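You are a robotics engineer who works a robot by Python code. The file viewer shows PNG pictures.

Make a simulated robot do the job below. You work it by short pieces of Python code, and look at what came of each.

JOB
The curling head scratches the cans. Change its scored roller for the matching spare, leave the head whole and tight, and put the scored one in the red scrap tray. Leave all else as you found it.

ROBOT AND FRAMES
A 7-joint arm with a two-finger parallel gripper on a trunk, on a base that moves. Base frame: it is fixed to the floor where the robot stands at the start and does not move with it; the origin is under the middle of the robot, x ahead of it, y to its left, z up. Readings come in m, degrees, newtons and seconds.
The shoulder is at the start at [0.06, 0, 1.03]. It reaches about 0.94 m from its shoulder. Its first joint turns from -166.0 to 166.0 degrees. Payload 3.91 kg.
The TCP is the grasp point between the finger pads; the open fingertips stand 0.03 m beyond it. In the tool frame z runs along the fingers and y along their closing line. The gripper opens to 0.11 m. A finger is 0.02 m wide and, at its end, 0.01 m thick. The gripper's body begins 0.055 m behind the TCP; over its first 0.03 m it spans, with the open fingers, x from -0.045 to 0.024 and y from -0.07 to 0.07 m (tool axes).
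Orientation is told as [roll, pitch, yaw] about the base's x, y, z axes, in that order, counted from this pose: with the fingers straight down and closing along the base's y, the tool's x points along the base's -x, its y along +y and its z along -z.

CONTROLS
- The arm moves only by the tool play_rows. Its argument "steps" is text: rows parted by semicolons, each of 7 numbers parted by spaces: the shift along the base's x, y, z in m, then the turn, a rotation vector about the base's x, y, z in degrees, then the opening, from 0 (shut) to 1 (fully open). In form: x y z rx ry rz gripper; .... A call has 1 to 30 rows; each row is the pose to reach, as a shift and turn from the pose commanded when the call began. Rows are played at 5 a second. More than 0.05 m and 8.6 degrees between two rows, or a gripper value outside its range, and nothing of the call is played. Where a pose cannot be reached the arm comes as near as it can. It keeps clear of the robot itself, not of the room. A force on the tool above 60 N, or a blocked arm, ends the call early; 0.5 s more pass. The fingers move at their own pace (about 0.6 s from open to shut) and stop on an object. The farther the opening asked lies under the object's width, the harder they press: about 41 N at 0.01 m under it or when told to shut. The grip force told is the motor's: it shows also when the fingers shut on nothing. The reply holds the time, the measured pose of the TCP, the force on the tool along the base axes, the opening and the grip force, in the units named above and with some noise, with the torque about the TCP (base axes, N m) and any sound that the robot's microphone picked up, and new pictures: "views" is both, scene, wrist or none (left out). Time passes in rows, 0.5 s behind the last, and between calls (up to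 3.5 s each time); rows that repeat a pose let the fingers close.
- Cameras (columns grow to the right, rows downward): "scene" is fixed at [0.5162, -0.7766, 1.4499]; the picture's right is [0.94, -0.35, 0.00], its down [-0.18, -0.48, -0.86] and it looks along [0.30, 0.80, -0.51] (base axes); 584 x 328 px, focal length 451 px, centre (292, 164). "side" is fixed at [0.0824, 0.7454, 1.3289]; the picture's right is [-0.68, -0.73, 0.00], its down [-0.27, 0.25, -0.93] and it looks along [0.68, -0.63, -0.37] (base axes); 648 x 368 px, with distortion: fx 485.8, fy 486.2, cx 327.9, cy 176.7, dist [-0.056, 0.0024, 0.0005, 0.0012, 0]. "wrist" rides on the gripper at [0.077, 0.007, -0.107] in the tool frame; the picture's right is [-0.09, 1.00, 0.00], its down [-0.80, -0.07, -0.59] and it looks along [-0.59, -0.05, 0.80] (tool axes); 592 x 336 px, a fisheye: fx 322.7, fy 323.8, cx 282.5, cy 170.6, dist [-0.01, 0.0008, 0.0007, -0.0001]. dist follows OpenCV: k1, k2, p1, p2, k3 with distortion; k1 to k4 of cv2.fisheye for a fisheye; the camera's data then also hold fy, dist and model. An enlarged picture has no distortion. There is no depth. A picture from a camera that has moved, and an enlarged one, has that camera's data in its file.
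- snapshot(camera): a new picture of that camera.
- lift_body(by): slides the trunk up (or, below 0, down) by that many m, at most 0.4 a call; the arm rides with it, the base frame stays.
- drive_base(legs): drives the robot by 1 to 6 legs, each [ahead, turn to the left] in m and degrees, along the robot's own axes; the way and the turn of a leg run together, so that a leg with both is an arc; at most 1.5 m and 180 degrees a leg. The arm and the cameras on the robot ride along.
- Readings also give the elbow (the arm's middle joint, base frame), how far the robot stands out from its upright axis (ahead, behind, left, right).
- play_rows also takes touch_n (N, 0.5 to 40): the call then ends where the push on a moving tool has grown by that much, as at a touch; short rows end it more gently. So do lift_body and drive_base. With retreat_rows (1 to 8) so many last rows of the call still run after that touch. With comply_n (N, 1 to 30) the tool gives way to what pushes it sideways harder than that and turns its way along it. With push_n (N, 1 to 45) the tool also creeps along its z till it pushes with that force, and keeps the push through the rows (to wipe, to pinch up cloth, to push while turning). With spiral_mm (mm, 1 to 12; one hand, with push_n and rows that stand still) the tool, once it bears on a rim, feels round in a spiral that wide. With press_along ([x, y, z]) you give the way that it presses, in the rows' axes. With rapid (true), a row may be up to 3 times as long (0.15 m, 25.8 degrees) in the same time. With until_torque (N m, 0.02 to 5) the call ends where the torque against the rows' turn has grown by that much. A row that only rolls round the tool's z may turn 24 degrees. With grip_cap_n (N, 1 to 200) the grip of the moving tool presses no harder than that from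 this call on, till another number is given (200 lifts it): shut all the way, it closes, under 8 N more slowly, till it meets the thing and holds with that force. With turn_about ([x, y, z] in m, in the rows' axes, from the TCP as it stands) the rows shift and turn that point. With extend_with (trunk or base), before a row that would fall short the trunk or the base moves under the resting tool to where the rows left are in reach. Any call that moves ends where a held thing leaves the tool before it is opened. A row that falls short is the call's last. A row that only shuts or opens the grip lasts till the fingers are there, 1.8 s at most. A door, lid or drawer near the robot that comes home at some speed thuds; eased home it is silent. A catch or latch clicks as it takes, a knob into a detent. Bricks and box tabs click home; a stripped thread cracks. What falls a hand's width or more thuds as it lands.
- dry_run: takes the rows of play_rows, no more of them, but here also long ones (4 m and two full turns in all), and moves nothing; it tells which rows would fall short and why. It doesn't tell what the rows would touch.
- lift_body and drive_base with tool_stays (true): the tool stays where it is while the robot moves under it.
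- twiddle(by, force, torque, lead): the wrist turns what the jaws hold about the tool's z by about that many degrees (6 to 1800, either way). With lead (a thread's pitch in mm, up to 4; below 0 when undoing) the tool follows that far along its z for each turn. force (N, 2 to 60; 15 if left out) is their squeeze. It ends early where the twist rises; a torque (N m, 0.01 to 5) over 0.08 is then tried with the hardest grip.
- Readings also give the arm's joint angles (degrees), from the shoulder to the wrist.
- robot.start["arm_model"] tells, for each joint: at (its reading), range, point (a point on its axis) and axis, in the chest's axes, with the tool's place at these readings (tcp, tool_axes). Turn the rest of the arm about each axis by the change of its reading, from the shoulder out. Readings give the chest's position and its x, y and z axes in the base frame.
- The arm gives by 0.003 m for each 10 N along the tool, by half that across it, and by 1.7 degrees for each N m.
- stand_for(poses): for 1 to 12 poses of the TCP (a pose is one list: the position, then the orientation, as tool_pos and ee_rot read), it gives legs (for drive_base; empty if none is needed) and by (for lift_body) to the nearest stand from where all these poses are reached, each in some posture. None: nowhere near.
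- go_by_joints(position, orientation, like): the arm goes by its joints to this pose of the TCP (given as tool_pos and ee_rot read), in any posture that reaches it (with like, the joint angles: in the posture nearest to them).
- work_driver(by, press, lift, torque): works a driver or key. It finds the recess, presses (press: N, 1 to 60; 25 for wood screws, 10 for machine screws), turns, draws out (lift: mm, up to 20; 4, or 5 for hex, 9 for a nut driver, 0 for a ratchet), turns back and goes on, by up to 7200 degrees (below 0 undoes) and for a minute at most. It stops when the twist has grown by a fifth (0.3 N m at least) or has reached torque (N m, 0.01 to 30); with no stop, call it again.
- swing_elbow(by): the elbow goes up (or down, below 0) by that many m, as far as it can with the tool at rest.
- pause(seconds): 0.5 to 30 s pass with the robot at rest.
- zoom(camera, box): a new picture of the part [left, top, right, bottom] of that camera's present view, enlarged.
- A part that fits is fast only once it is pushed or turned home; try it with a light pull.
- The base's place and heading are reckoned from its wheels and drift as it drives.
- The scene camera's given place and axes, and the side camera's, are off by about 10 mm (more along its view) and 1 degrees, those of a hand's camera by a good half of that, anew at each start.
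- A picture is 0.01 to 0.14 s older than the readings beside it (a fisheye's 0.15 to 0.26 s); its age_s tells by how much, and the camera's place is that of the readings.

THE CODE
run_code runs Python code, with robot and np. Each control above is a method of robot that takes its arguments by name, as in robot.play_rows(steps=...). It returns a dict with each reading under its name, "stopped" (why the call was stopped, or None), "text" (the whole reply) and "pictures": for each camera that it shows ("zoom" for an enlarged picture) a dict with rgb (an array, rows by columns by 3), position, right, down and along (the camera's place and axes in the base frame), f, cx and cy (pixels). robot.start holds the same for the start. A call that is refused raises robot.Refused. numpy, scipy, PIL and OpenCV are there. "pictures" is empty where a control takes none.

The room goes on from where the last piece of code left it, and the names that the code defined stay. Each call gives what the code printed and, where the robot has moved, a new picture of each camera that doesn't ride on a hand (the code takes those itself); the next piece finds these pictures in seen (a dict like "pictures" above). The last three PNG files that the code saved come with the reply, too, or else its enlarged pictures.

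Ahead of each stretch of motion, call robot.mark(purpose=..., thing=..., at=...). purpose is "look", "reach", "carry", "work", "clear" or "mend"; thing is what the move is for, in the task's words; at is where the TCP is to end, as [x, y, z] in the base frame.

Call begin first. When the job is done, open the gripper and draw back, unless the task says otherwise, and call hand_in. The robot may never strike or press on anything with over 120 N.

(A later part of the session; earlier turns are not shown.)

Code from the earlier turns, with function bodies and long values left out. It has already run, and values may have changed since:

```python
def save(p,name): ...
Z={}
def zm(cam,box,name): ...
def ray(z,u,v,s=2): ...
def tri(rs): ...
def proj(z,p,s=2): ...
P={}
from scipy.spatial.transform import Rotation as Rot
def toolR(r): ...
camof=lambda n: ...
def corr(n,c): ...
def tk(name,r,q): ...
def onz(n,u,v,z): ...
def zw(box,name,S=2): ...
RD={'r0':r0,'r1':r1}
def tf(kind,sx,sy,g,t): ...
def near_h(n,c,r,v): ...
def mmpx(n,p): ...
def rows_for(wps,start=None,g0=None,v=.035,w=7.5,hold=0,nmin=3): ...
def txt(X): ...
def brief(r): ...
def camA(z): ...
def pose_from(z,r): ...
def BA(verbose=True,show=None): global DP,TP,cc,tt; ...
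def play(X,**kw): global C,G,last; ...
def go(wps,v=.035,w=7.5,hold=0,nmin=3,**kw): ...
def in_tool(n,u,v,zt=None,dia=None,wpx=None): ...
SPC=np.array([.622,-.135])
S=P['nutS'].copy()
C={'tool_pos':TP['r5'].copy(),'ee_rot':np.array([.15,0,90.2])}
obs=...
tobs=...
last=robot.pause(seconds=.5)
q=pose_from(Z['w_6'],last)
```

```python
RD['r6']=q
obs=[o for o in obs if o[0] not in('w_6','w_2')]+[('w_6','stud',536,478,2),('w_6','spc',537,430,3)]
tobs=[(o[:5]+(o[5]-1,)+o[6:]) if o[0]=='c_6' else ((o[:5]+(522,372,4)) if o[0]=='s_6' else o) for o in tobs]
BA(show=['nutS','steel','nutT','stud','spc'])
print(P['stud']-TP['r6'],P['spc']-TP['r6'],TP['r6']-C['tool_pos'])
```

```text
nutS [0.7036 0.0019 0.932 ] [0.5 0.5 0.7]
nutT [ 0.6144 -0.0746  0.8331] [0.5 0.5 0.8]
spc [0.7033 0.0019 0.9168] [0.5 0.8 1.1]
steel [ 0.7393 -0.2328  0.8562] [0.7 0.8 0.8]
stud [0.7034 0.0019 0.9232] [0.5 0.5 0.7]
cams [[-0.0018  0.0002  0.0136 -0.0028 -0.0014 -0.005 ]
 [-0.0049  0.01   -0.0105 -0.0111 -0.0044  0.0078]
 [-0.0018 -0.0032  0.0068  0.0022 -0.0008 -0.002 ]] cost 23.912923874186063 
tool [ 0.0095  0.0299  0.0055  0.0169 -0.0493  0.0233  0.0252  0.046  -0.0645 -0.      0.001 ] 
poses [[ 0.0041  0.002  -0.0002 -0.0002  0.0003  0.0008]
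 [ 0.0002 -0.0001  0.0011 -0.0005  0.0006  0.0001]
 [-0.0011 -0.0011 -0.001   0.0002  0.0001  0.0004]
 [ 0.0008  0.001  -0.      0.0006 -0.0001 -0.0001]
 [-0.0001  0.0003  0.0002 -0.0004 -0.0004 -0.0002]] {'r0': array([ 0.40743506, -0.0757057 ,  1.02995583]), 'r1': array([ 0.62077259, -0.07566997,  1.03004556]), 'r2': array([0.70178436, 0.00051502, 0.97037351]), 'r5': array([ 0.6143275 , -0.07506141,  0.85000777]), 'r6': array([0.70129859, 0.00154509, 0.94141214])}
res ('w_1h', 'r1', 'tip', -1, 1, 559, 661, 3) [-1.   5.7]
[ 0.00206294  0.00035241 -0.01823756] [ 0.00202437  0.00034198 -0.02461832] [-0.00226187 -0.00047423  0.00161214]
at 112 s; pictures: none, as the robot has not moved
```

```python
S=np.array([.7034,.0019,.932])
C={'tool_pos':TP['r6'].copy(),'ee_rot':np.array([.05,0,89.85])}
d=np.array([S[0],S[1],.9398])-C['tool_pos']
r=play([[*d,0,0,0,.036/.11],[*d,0,0,0,.033/.11],[*d,0,0,0,.019/.11]])
assert .022<r['gripper_width']<.027
zw([200,90,380,250],'w_7')
robot.mark(purpose='carry',thing='spacer',at=[*SPC,.850])
r=go([([S[0],S[1],.965],[0,0,90],None),([.68,-.04,.975],[0,0,90],None),([SPC[0]+.003,SPC[1]+.005,.91],[0,0,90],None),([*SPC,.857],[0,0,90],None)])
r=go([([*SPC,.845],[0,0,90],None)],nmin=6,touch_n=3)
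zm('scene',[190,228,290,285],'c_8');zw([200,90,380,250],'w_8');q=pose_from(Z['w_8'],last);print(q['tool_pos'],q['ee_rot'])
```

```text
{'t': 113.2, 'stopped': None, 'tool_pos': [0.7041, 0.0017, 0.9406], 'ee_rot': [0.1, 0.1, 89.6], 'force': [-1.0, 0.1, -0.3], 'moment': [0.0, 0.0, 0.0], 'gripper_width': 0.0245, 'grip_force': 25.6, 'joint angles': [40.0, 26.6, 48.9, 117.6, -27.3, 47.7, -64.7]}
   ['mean force: [-1.37, -0.01, 0.07]', "joints allow a turn about the tool's z of: [320.0, -140.0]"]
C [0.7034 0.0019 0.9398] [ 0.1  0.  89.9]
{'t': 115.4, 'stopped': None, 'tool_pos': [0.6254, -0.1357, 0.8577], 'ee_rot': [0.1, 0.1, 89.7], 'force': [-0.1, 0.2, -0.9], 'moment': [-0.02, -0.02, -0.01], 'gripper_width': 0.0245, 'grip_force': 25.0, 'joint angles': [54.7, 29.4, 39.0, 130.5, -36.9, 31.2, -76.6]}
   ["joints allow a turn about the tool's z of: [340.0, -120.0]"]
C [ 0.622 -0.135  0.857] [ 0.  0. 90.]
{'t': 117.0, 'stopped': "stopped in row 5: the force on the tool changed by as much as was asked; the commanded pose now lies on the row's line, as far along as the tool got", 'tool_pos': [0.6253, -0.1345, 0.8491], 'ee_rot': [0.1, 0.1, 89.7], 'force': [1.0, 0.3, -0.4], 'moment': [0.04, 0.0, -0.01], 'gripper_width': 0.0245, 'grip_force': 25.1, 'joint angles': [53.9, 30.2, 37.8, 130.7, -38.0, 30.2, -75.8]}
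   ["joints allow a turn about the tool's z of: [350.0, -120.0]", "stopped in row 5: the force on the tool changed by as much as was asked; the commanded pose now lies on the row's line, as far along as the tool got"]
C [ 0.622 -0.135  0.845] [ 0.  0. 90.]
[ 0.62361677 -0.13501445  0.84949731] [ 0.12012815 -0.00874166 89.74617397]
at 117 s; pictures: scene, side, w_7.png, c_8.png, w_8.png
```

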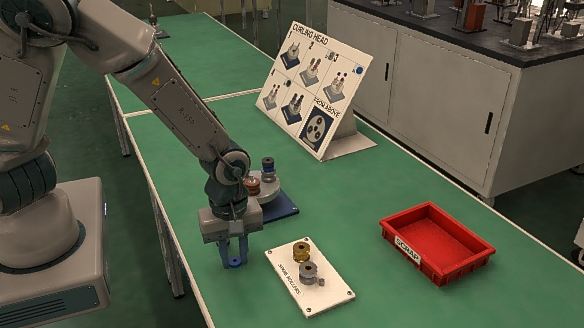

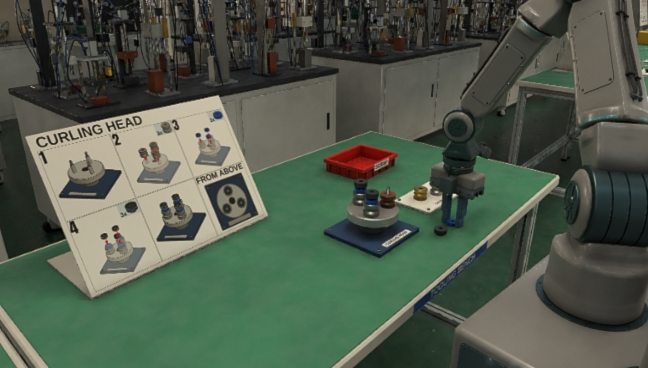

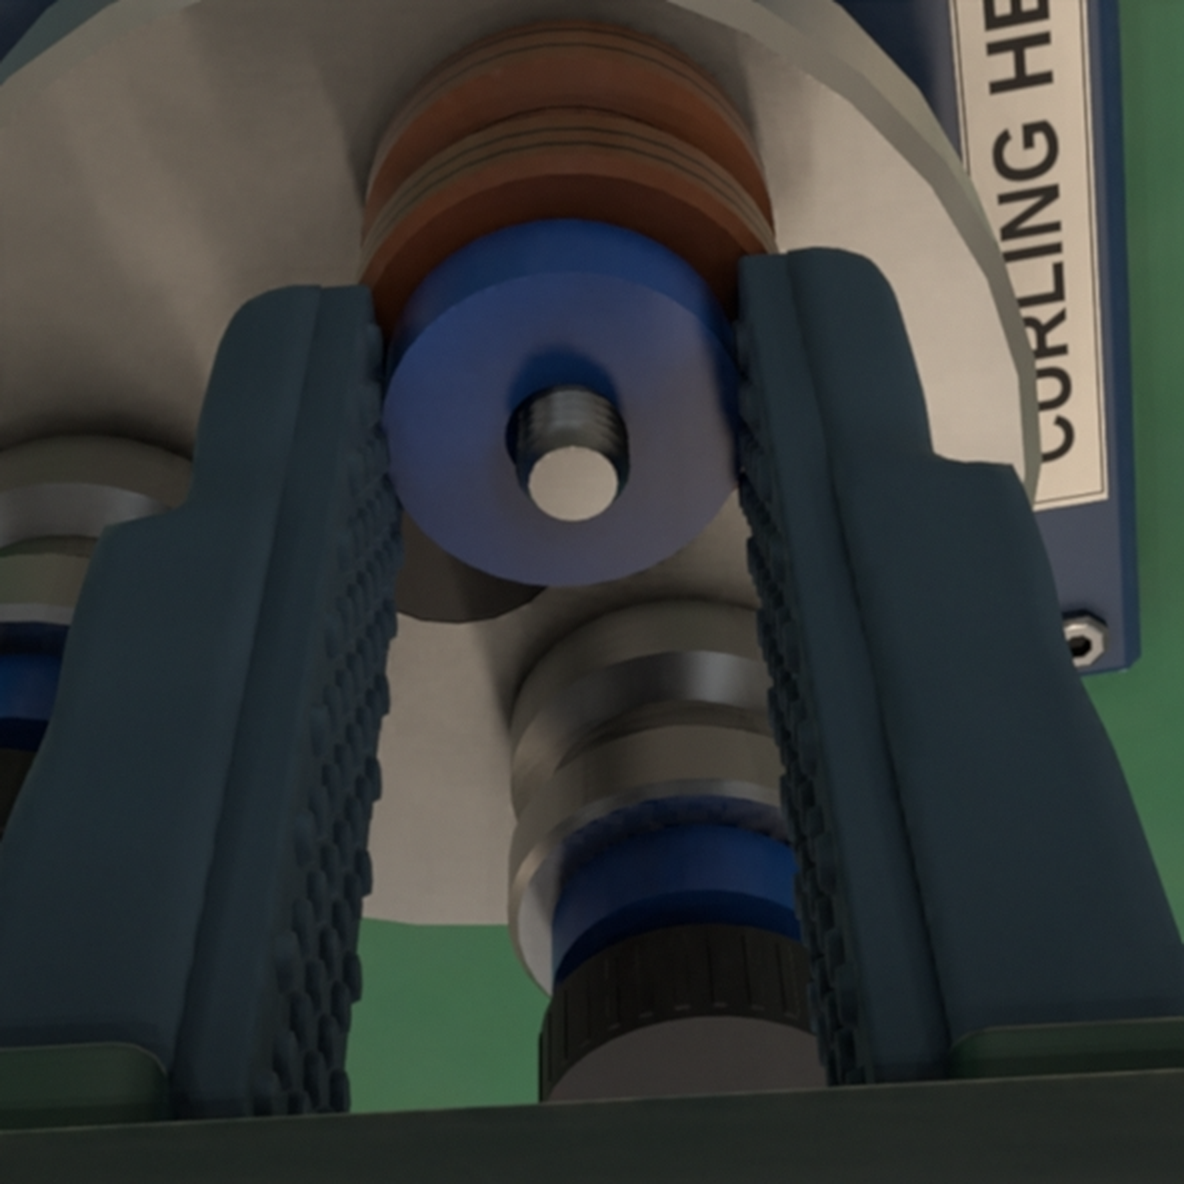

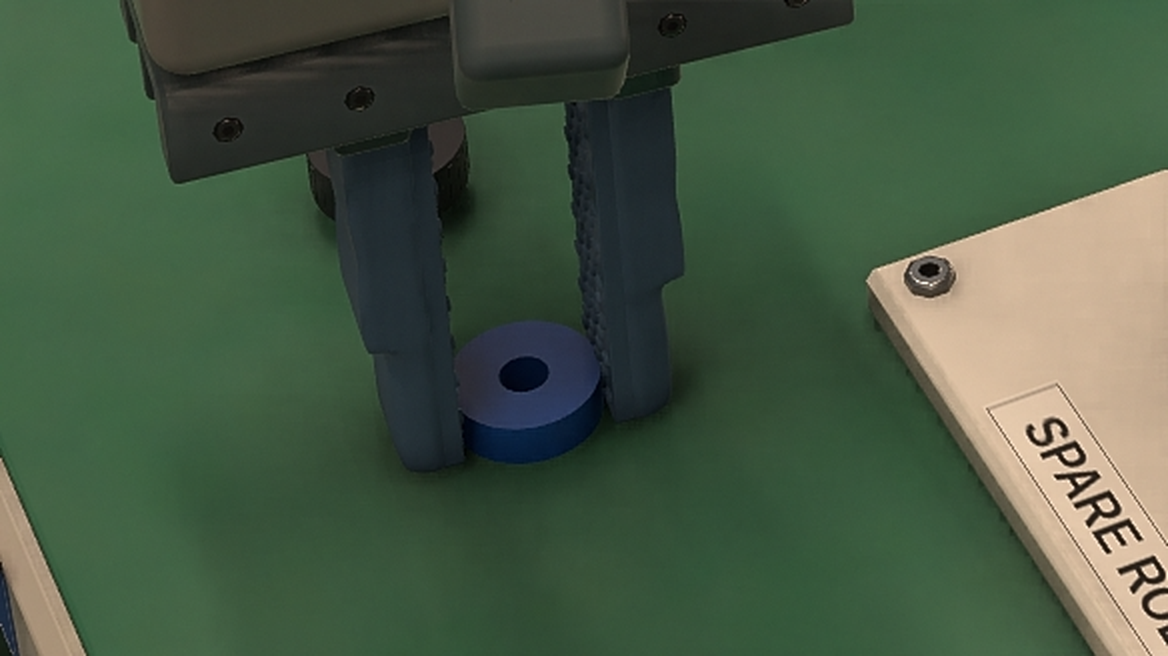

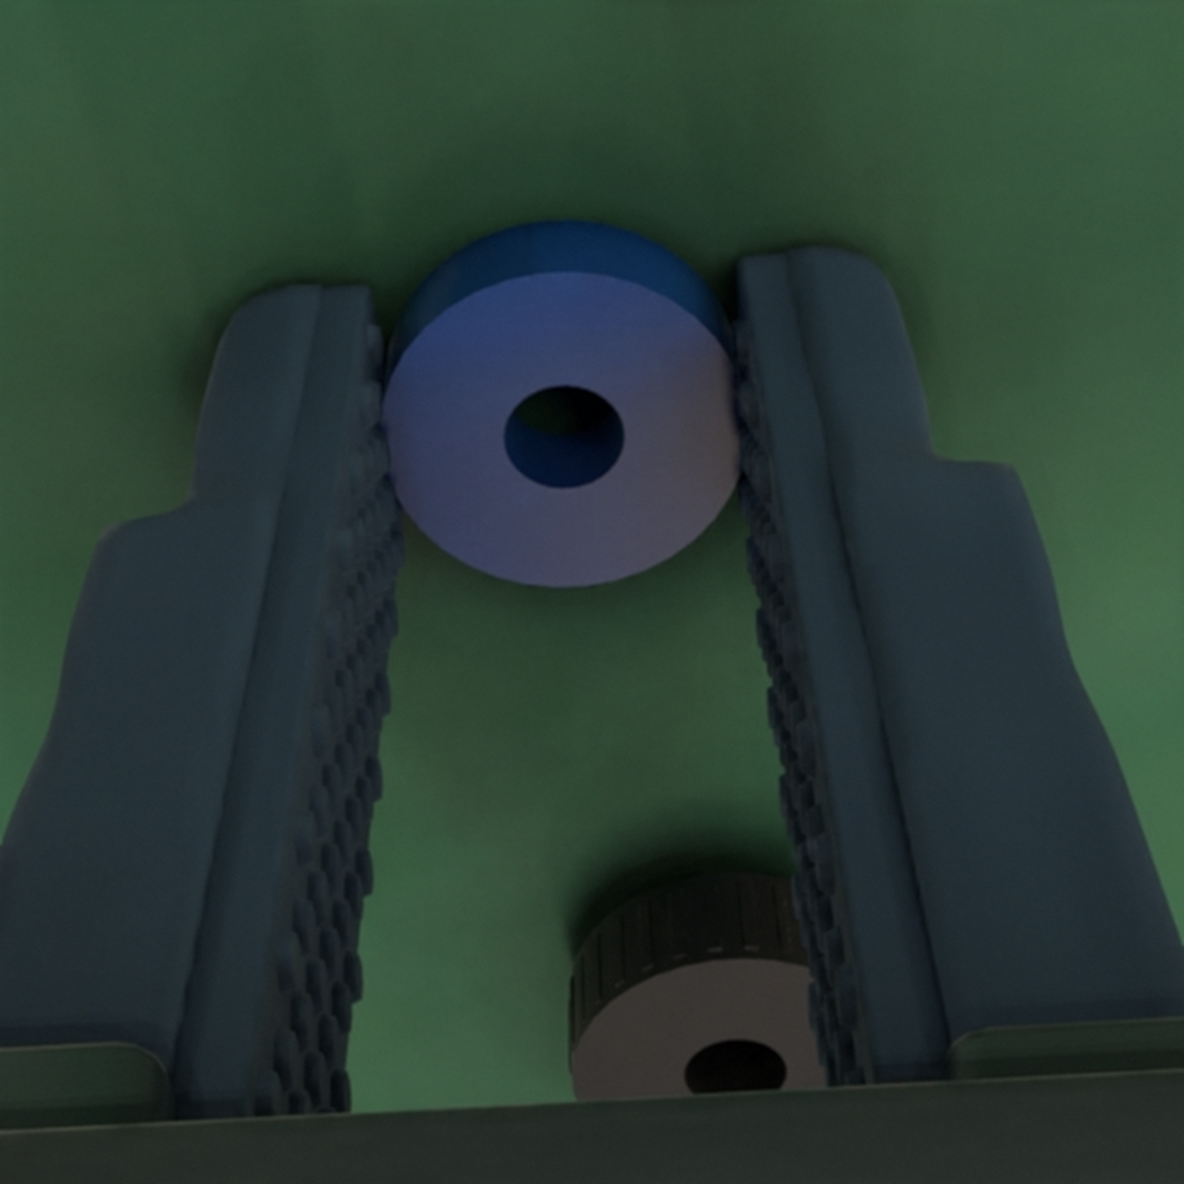

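```python
RD['r8']=q
obs+=[('c_8','spcT',524,374,1.5),('w_8','spcT',564,437,2),('w_8','nutT',736,1072,8)]
tobs+=[('c_8','r8','b2',1,1,228,130,1.5),('c_8','r8','b1',1,1,360,98,1.5),('c_8','r8','b1',1,-1,672,24,1.5),('c_8','r8','tip',1,1,465,462,3),('c_8','r8','tip',1,-1,614,421,3)]
P['spcT']=np.array([.623,-.135,.826])
BA(show=['stud','steel','nutT','spcT'])
C={'tool_pos':TP['r8'].copy(),'ee_rot':np.array([.1,0,89.8])};T8=TP['r8'].copy();T5=TP['r5'].copy()
robot.mark(purpose='clear',thing='spacer',at=[T8[0],T8[1],.87])
play([[0,0,0,0,0,0,.036/.11]])
robot.mark(purpose='reach',thing='scored roller',at=[S[0],S[1],.9145])
r=go([([T8[0],T8[1],.885],[0,0,90],None),([.645,-.095,.95],[0,0,90],.042),([S[0]-.01,S[1]-.016,.972],[0,0,90],.046),([S[0],S[1],.955],[0,0,90],None),([S[0],S[1],.9145],[0,0,90],None)],hold=1)
zm('side',[335,160,445,222],'s_9');zm('scene',[203,147,303,204],'c_9');zw([200,90,380,250],'w_9');q=pose_from(Z['w_9'],last);print(q['tool_pos'],q['ee_rot'])
```

```text
nutT [ 0.6143 -0.0746  0.8333] [0.4 0.5 0.7]
spcT [ 0.6237 -0.1351  0.8265] [0.4 1.  1.3]
steel [ 0.7392 -0.2327  0.8562] [0.6 0.7 0.8]
stud [0.7033 0.0019 0.9232] [0.4 0.5 0.7]
cams [[-0.0019 -0.      0.0143 -0.003  -0.0011 -0.0052]
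 [-0.0049  0.0099 -0.01   -0.0113 -0.0045  0.0082]
 [-0.0017 -0.0032  0.007   0.0026 -0.001  -0.0019]] cost 24.9909566285843 
tool [ 0.0095  0.0299  0.0055  0.0168 -0.0493  0.0232  0.0252  0.046  -0.0645  0.      0.0009] 
poses [[ 0.0042  0.0021 -0.0001 -0.0002  0.0004  0.0007]
 [ 0.0002 -0.0001  0.0011 -0.0005  0.0006  0.0001]
 [-0.0011 -0.0012 -0.001   0.0001  0.0001  0.0004]
 [ 0.0008  0.001   0.0001  0.0006  0.0001 -0.0001]
 [-0.0001  0.0002  0.0003 -0.0004 -0.0003 -0.0002]
 [ 0.0001 -0.0001 -0.0002  0.     -0.0006  0.    ]] {'r0': array([ 0.40758521, -0.07559559,  1.03005267]), 'r1': array([ 0.62078825, -0.07562231,  1.03005964]), 'r2': array([0.70174515, 0.00049072, 0.97038769]), 'r5': array([ 0.61428327, -0.07499766,  0.85009118]), 'r6': array([0.70125951, 0.00151588, 0.94143808]), 'r8': array([ 0.62371448, -0.135078  ,  0.84926112])}
res ('w_1h', 'r1', 'tip', -1, 1, 559, 661, 3) [-0.7  5.6]
{'t': 117.5, 'stopped': None, 'tool_pos': [0.6253, -0.1345, 0.849], 'ee_rot': [0.0, 0.1, 89.7], 'force': [-0.2, -0.3, -0.1], 'moment': [-0.05, -0.01, -0.04], 'gripper_width': 0.0358, 'grip_force': 0.1, 'joint angles': [53.9, 30.2, 37.8, 130.7, -38.0, 30.2, -75.8]}
   ['mean force: [0.13, -0.03, 0.47]', "joints allow a turn about the tool's z of: [350.0, -120.0]"]
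C [ 0.6237 -0.1351  0.8493] [ 0.1  0.  89.8]
{'t': 120.2, 'stopped': None, 'tool_pos': [0.7032, -0.0003, 0.9163], 'ee_rot': [-0.2, 0.1, 90.2], 'force': [0.0, 0.7, 0.1], 'moment': [0.05, -0.01, -0.03], 'gripper_width': 0.0456, 'grip_force': 0.1, 'joint angles': [38.4, 29.1, 47.1, 119.1, -30.9, 44.3, -62.2]}
   ["joints allow a turn about the tool's z of: [320.0, -140.0]"]
C [0.7034 0.0019 0.9145] [ 0.  0. 90.]
[0.70363275 0.00159767 0.91438522] [-0.1505372   0.17414303 90.1855592 ]
at 120 s; pictures: scene, side, s_9.png, c_9.png, w_9.png
```

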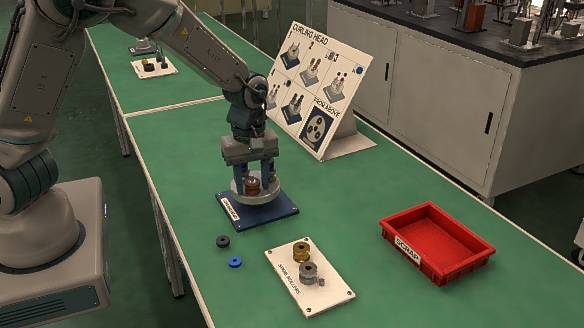

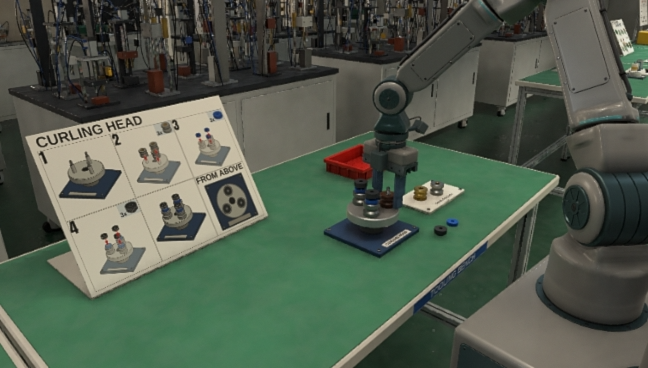

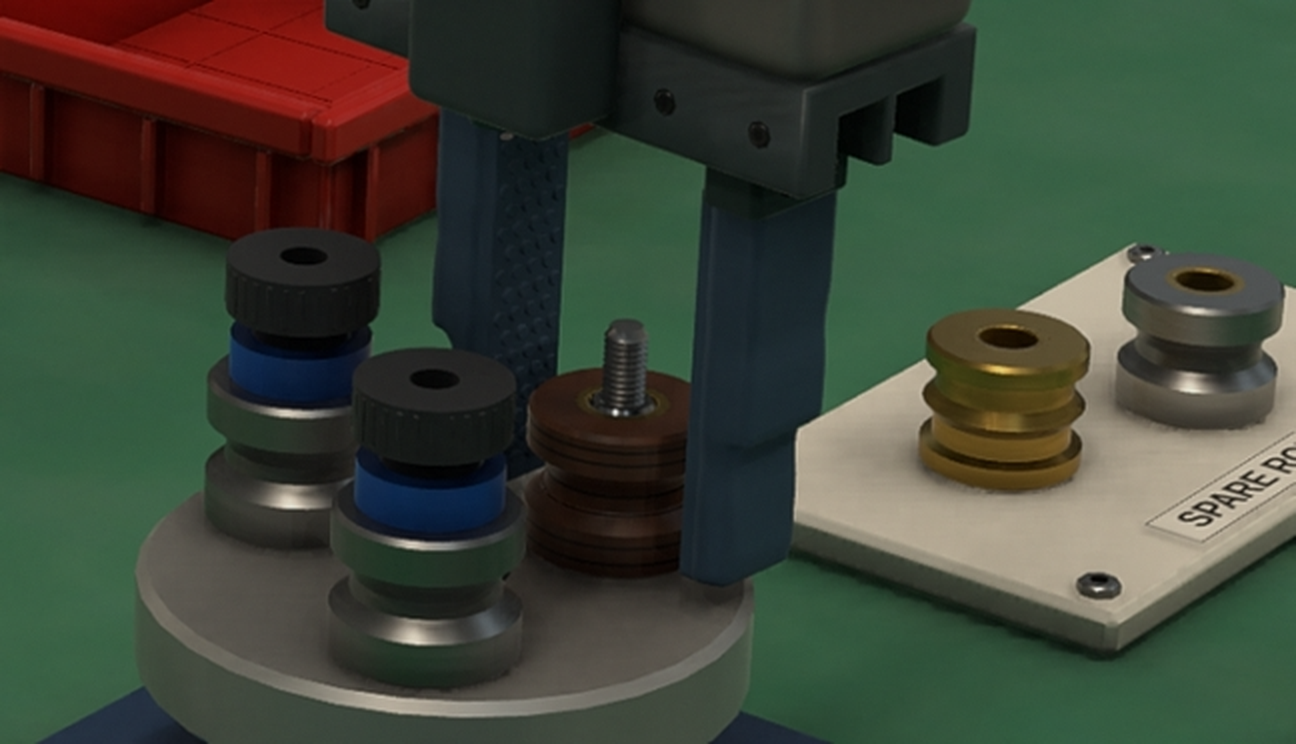

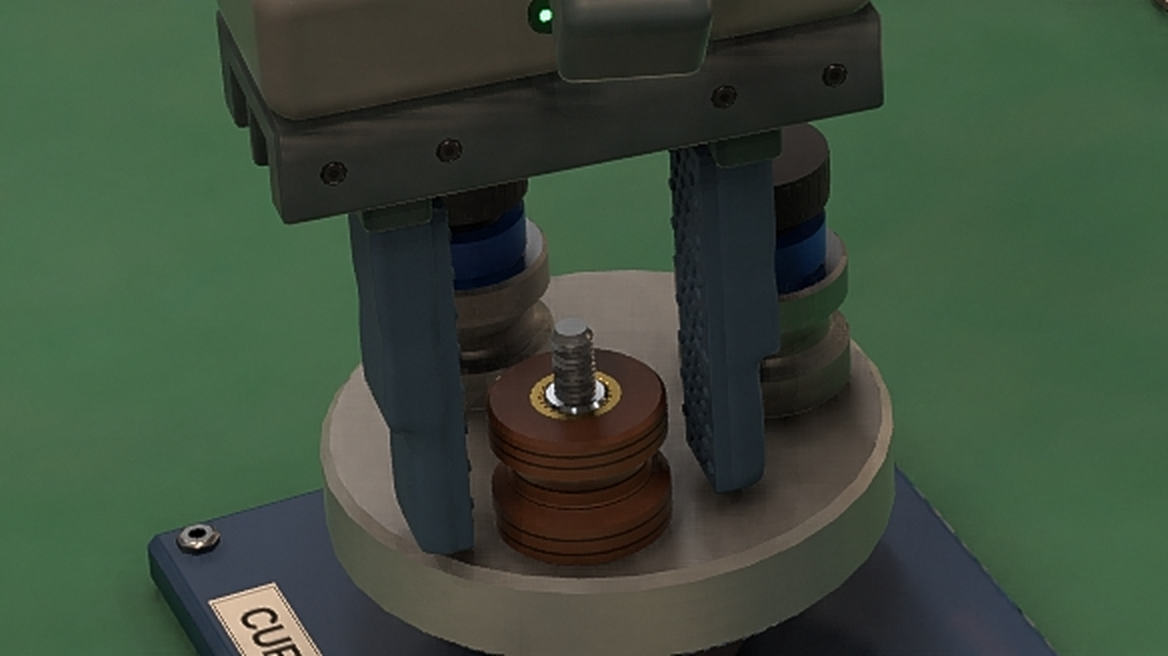

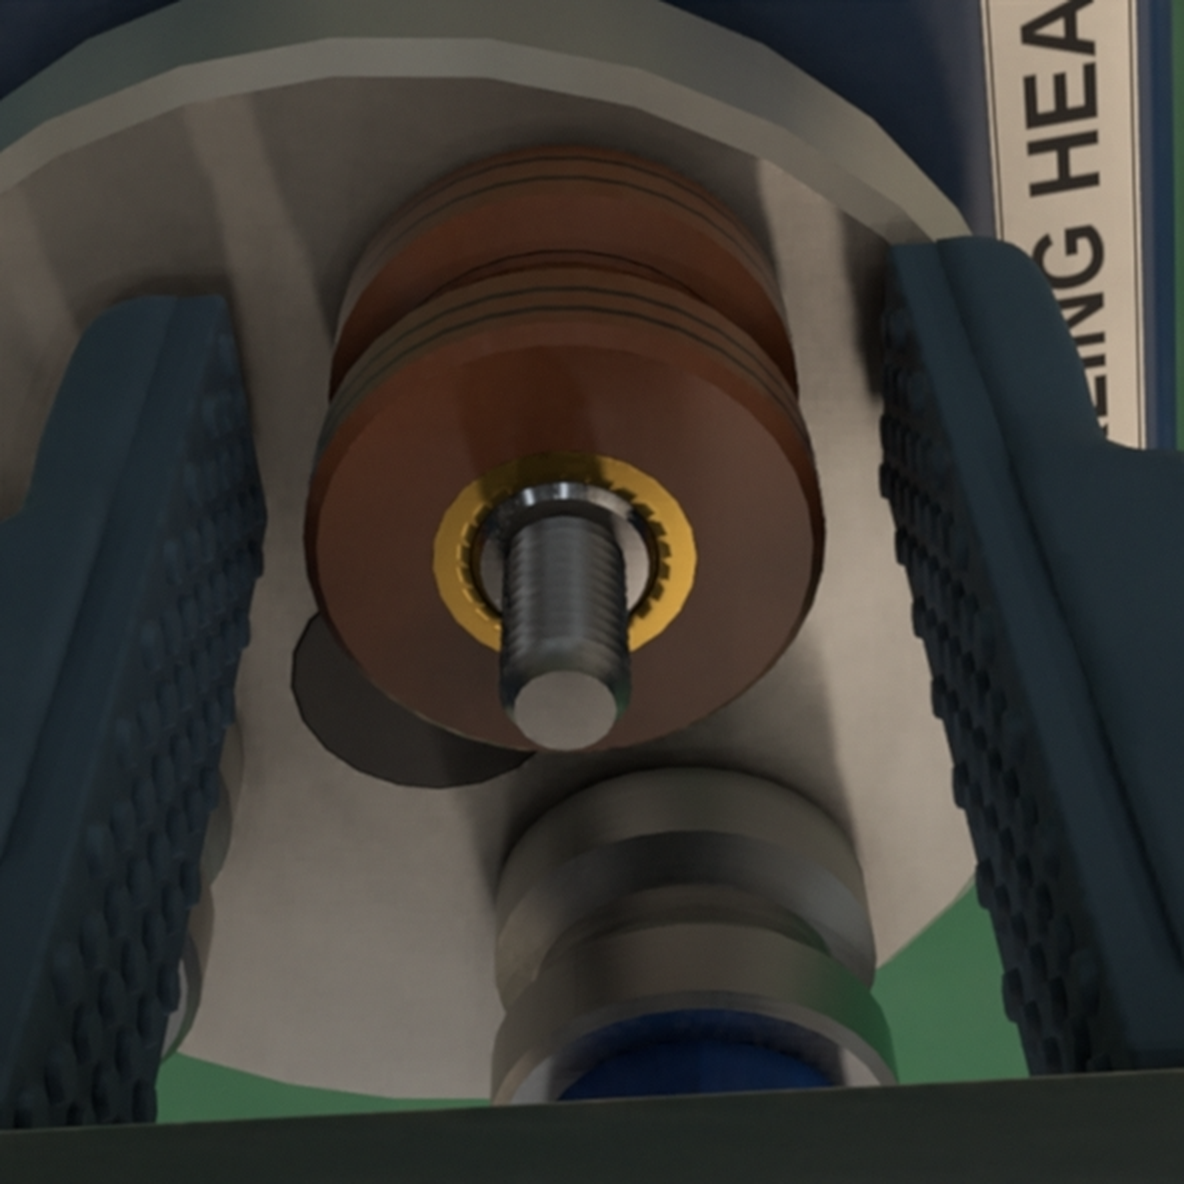

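```python
RD['r9']=q
obs+=[('w_9','stud',566,710,2),('w_9','rol',565,556,2),('c_9','rol',575,396,2),('s_9','rol',622,402,3)]
tobs+=[('c_9','r9','b2',1,1,333,173,1.5),('c_9','r9','b1',1,1,449,150,1.5),('c_9','r9','b1',1,-1,724,97,1.5),('c_9','r9','b2',1,-1,834,75,1.5),('c_9','r9','tip',1,1,474,549,3),('c_9','r9','tip',1,-1,717,493,3),('s_9','r9','tip',-1,1,679,573,4)]
P['rol']=S-[0,0,.024]
BA(show=['stud','steel','rol','t1','t2','t3','t4'])
print(P['stud']-TP['r9'],P['rol']-TP['r9'])
print('tray floor',[ (z_,onz('c_tray',533,152,z_).round(4),onz('s_tray',655,292,z_).round(4)) for z_ in (.819,.821,.823)])
for tr,e in [((.975,-.218),[0,0,8]),((.975,-.218),[0,-5,8]),((.972,-.212),[0,0,8]),((.99,-.205),[0,0,90])]:
    X=rows_for([([S[0],S[1],.96],[0,0,90],.02),([.76,-.06,.975],[0,0,75],None),([tr[0]-.02,tr[1]+.012,.925],e,None),([*tr,.885],e,None),([*tr,.852],e,None)],start=C)
    print(tr,e,len(X),robot.dry_run(steps=txt(X))['text'][:300])
```

```text
rol [0.7034 0.0015 0.9078] [0.4 0.5 0.7]
steel [ 0.7392 -0.2328  0.8561] [0.6 0.7 0.7]
stud [0.7034 0.0018 0.9231] [0.4 0.5 0.7]
t1 [ 0.9383 -0.1683  0.8565] [1.4 1.4 1. ]
t2 [ 1.0565 -0.1511  0.8565] [1.6 1.3 1. ]
t3 [ 1.0809 -0.3082  0.8565] [1.6 1.4 1. ]
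t4 [ 0.9614 -0.3264  0.8565] [1.5 1.5 1. ]
cams [[-0.0019 -0.      0.0146 -0.0031 -0.0011 -0.0055]
 [-0.0049  0.01   -0.0099 -0.0114 -0.0045  0.0083]
 [-0.0017 -0.0032  0.007   0.0027 -0.0011 -0.002 ]] cost 27.032460478249632 
tool [ 0.0095  0.0299  0.0055  0.0169 -0.0493  0.0232  0.0252  0.046  -0.0645 -0.      0.0009] 
poses [[ 0.0043  0.002  -0.0001 -0.0002  0.0004  0.0007]
 [ 0.0002 -0.0002  0.001  -0.0005  0.0006  0.0001]
 [-0.0011 -0.0013 -0.0011  0.0001  0.0001  0.0004]
 [ 0.0008  0.0009 -0.      0.0006  0.0001 -0.0001]
 [-0.      0.0002  0.0001 -0.0003 -0.0004 -0.0002]
 [ 0.0001 -0.0002 -0.0004  0.     -0.0006  0.    ]
 [-0.0002  0.0005  0.0007 -0.0001  0.0001 -0.0002]] {'r0': array([ 0.40767056, -0.07573197,  1.02999508]), 'r1': array([ 0.62083806, -0.07572357,  1.02995275]), 'r2': array([0.70177298, 0.00038151, 0.97026347]), 'r5': array([ 0.61432049, -0.07512156,  0.84998081]), 'r6': array([0.70134786, 0.00147752, 0.94126661]), 'r8': array([ 0.62375225, -0.13518056,  0.84914536]), 'r9': array([0.70338764, 0.00207969, 0.91507293])}
res ('w_1h', 'r1', 'tip', -1, 1, 559, 661, 3) [-0.7  5.7]
[ 0.00003462 -0.00027645  0.00798886] [ 0.00004294 -0.00059622 -0.00725566]
tray floor [(0.819, array([ 1.0593, -0.1485,  0.819 ]), array([ 1.0838, -0.3137,  0.819 ])), (0.821, array([ 1.0575, -0.1505,  0.821 ]), array([ 1.0799, -0.3096,  0.821 ])), (0.823, array([ 1.0557, -0.1526,  0.823 ]), array([ 1.076 , -0.3054,  0.823 ]))]
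(0.975, -0.218) [0, 0, 8] 23 every row is in reach
(0.975, -0.218) [0, -5, 8] 23 every row is in reach
(0.972, -0.212) [0, 0, 8] 23 every row is in reach
(0.99, -0.205) [0, 0, 90] 18 would fall short: row 15, 16, 17, 18 (row 15: the arm is stretched; short by 0.027 m and 0.0 degrees; no clear posture reaches the last pose from here; it does with the base 0.1 m ahead and 0.0 to the left; it does with the tool turned by [0.0, -30.0, 0.0] degrees about the base axes; with extend_wi
at 120 s; pictures: scene, side
```

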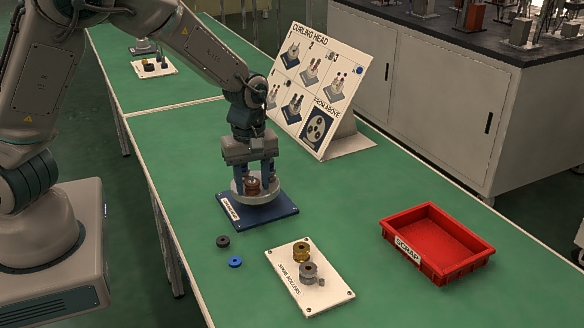

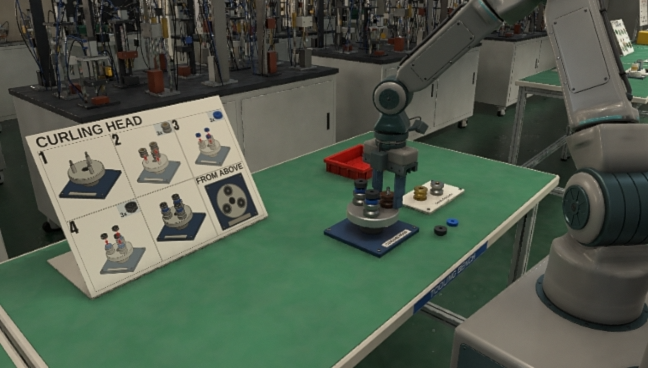

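```python
C={'tool_pos':TP['r9'].copy(),'ee_rot':np.array([-.15,.15,90.15])};T9=TP['r9'].copy()
r=play([[0,0,0,0,0,0,.026/.11]])
assert .030<r['gripper_width']<.035
TRAY=np.array([.980,-.222]);eT=Rot.from_rotvec([0,-5,0],degrees=True)*Rot.from_euler('z',35,degrees=True);eT=eT.as_euler('xyz',degrees=True)
robot.mark(purpose='carry',thing='scored roller',at=[*TRAY,.857])
X1=rows_for([([T9[0],T9[1],.93],[0,0,90],None),([T9[0],T9[1],.968],[0,0,90],None),([.76,-.05,.98],[0,0,80],None),([TRAY[0]-.025,TRAY[1]+.016,.93],eT+[0,0,4],None),([*TRAY,.895],eT,None),([*TRAY,.866],eT,None)],start=C,v=.03)
print(len(X1),robot.dry_run(steps=txt(X1))['text']);print(X1[:8].round(4))
r=play(X1)
assert r['stopped'] is None
r=go([([*TRAY,.850],eT,None)],nmin=7,touch_n=3)
zm('scene',[365,185,505,282],'c_t');zw([200,90,380,250],'w_t');q=pose_from(Z['w_t'],last);print(q['tool_pos'],q['ee_rot'])
```

```text
{'t': 121.1, 'stopped': None, 'tool_pos': [0.7033, -0.0003, 0.9162], 'ee_rot': [-0.1, 0.1, 90.2], 'force': [0.0, -0.6, -0.3], 'moment': [0.02, -0.02, -0.03], 'gripper_width': 0.0333, 'grip_force': 25.3, 'joint angles': [38.3, 29.1, 47.0, 119.0, -30.9, 44.4, -62.2]}
   ['mean force: [0.11, 0.05, 0.22]', "joints allow a turn about the tool's z of: [320.0, -140.0]"]
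C [0.7034 0.0021 0.9151] [-0.1  0.2 90.2]
20 every row is in reach
[[  0.       0.       0.0034   0.0452   0.0453  -0.0453   0.2364]
 [  0.       0.       0.0134   0.1473   0.1477  -0.1477   0.2364]
 [  0.       0.       0.0328   0.1498   0.1502  -0.1502   0.2364]
 [  0.      -0.       0.0531   0.1498   0.1502  -0.1519   0.2364]
 [  0.0132  -0.0124   0.0601   0.152    0.1479  -2.4243   0.2364]
 [  0.0404  -0.0376   0.0642   0.1577   0.1418  -7.1942   0.2364]
 [  0.0648  -0.0591   0.0648   0.179    0.1114 -11.7151   0.2364]
 [  0.0877  -0.0788   0.0635   0.3454  -0.1583 -16.346    0.2364]]
{'t': 125.6, 'stopped': None, 'tool_pos': [0.9817, -0.2235, 0.8657], 'ee_rot': [-2.7, -4.3, 35.1], 'force': [0.2, -0.1, -1.5], 'moment': [0.0, 0.01, -0.02], 'gripper_width': 0.0333, 'grip_force': 25.1, 'joint angles': [24.9, 73.3, 26.9, 31.4, -25.0, 73.6, -46.3]}
   ["joints allow a turn about the tool's z of: [230.0, -130.0]"]
C [ 0.98  -0.222  0.866] [-2.9 -4.1 35.1]
{'t': 127.1, 'stopped': "stopped in row 5: the force on the tool changed by as much as was asked; the commanded pose now lies on the row's line, as far along as the tool got", 'tool_pos': [0.9808, -0.2233, 0.8606], 'ee_rot': [-2.7, -4.2, 35.1], 'force': [-0.2, -0.4, -0.1], 'moment': [-0.02, 0.04, -0.02], 'gripper_width': 0.0333, 'grip_force': 24.8, 'joint angles': [25.0, 73.4, 26.7, 32.1, -24.9, 72.8, -46.2]}
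   ["joints allow a turn about the tool's z of: [230.0, -130.0]", "stopped in row 5: the force on the tool changed by as much as was asked; the commanded pose now lies on the row's line, as far along as the tool got"]
C [ 0.98  -0.222  0.85 ] [-2.9 -4.1 35.1]
[ 0.97922254 -0.22224714  0.85920224] [-2.64955646 -4.29388063 35.08628691]
at 127 s; pictures: scene, side, c_t.png, w_t.png
```

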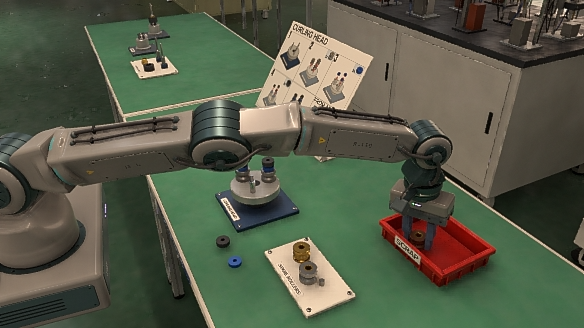

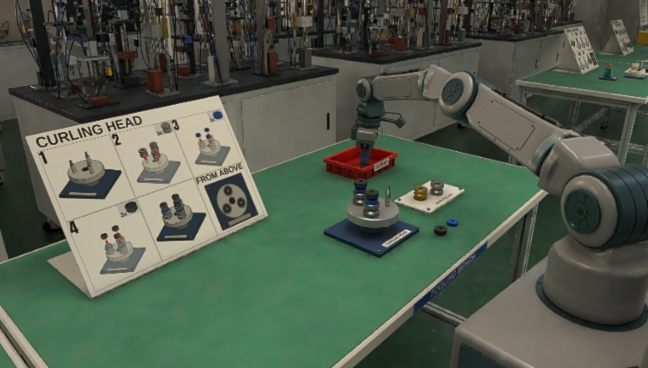

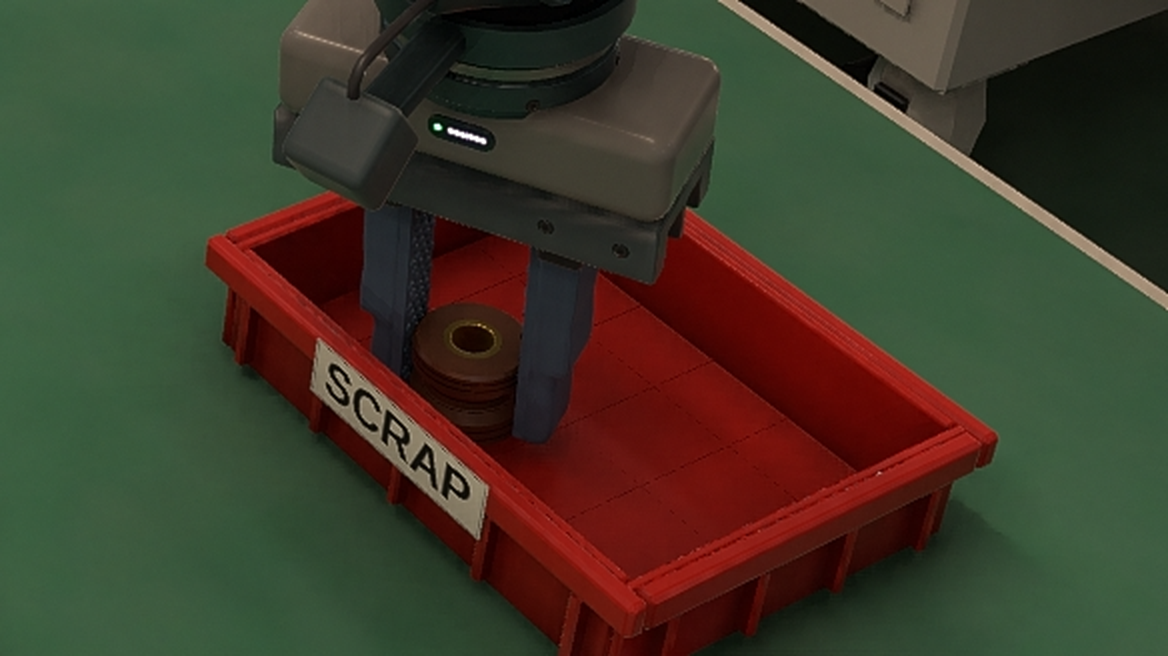

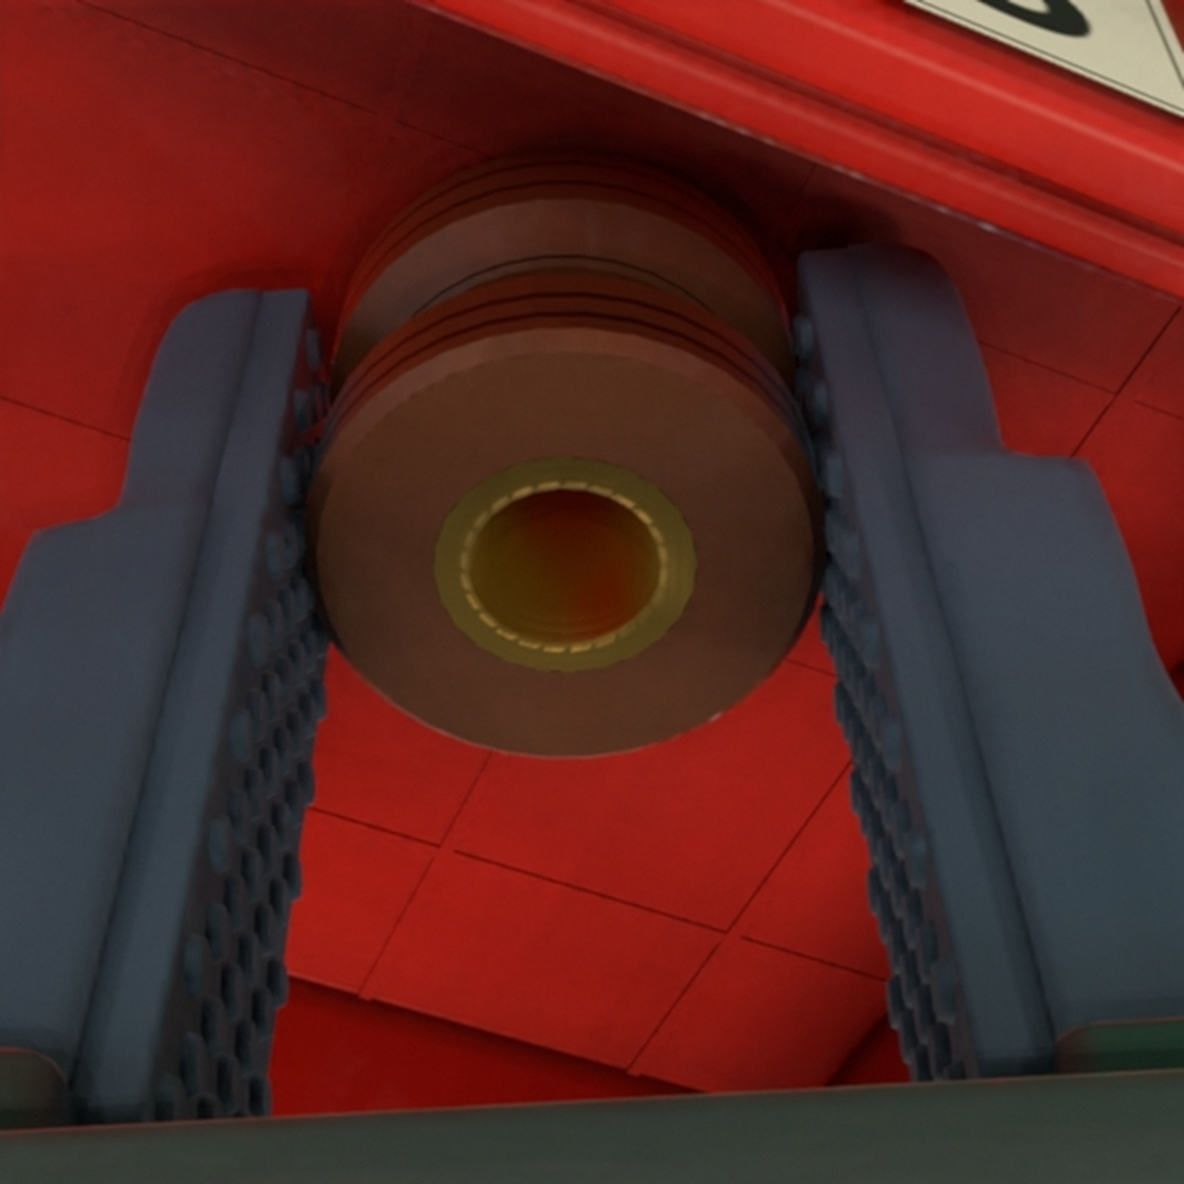

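```python
C={'tool_pos':np.array([.980,-.2225,.8597]),'ee_rot':eT.copy()}
ST=P['steel'].copy()
robot.mark(purpose='clear',thing='scored roller',at=[.977,-.2225,.90])
play([[0,0,0,0,0,0,.044/.11]])
robot.mark(purpose='reach',thing='matching spare roller',at=[ST[0],ST[1],.8634])
r=go([([.977,-.2225,.905],eT,None),([.93,-.225,.925],eT+[1,1,10],None),([ST[0]+.02,ST[1],.918],[0,0,86],.046),([ST[0],ST[1],.895],[0,0,90],None),([ST[0],ST[1],.8634],[0,0,90],None)],hold=1)
zm('side',[385,150,495,212],'s_10');zm('scene',[255,232,355,289],'c_10');zw([200,90,380,250],'w_10');q=pose_from(Z['w_10'],last);print(q['tool_pos'],q['ee_rot'])
```

```text
{'t': 127.7, 'stopped': None, 'tool_pos': [0.9808, -0.2234, 0.8602], 'ee_rot': [-2.7, -4.2, 35.1], 'force': [1.1, 0.5, -0.4], 'moment': [-0.03, -0.02, 0.03], 'gripper_width': 0.0444, 'grip_force': 0.0, 'joint angles': [25.0, 73.5, 26.7, 32.0, -25.0, 72.9, -46.2]}
   ['mean force: [0.13, -0.2, 0.21]', "joints allow a turn about the tool's z of: [230.0, -130.0]"]
C [ 0.98   -0.2225  0.8597] [-2.9 -4.1 35.1]
{'t': 130.7, 'stopped': None, 'tool_pos': [0.7403, -0.2334, 0.8623], 'ee_rot': [-0.1, 0.0, 90.0], 'force': [-0.3, -0.1, 1.0], 'moment': [-0.04, 0.02, -0.01], 'gripper_width': 0.0453, 'grip_force': 0.0, 'joint angles': [53.6, 43.2, 36.9, 101.8, -34.3, 46.6, -89.9]}
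   ["joints allow a turn about the tool's z of: [340.0, -100.0]"]
C [ 0.7392 -0.2328  0.8634] [ 0.  0. 90.]
[ 0.73962349 -0.23327776  0.86213767] [-0.09481377 -0.01929436 89.89107711]
at 131 s; pictures: scene, side, s_10.png, c_10.png, w_10.png
```

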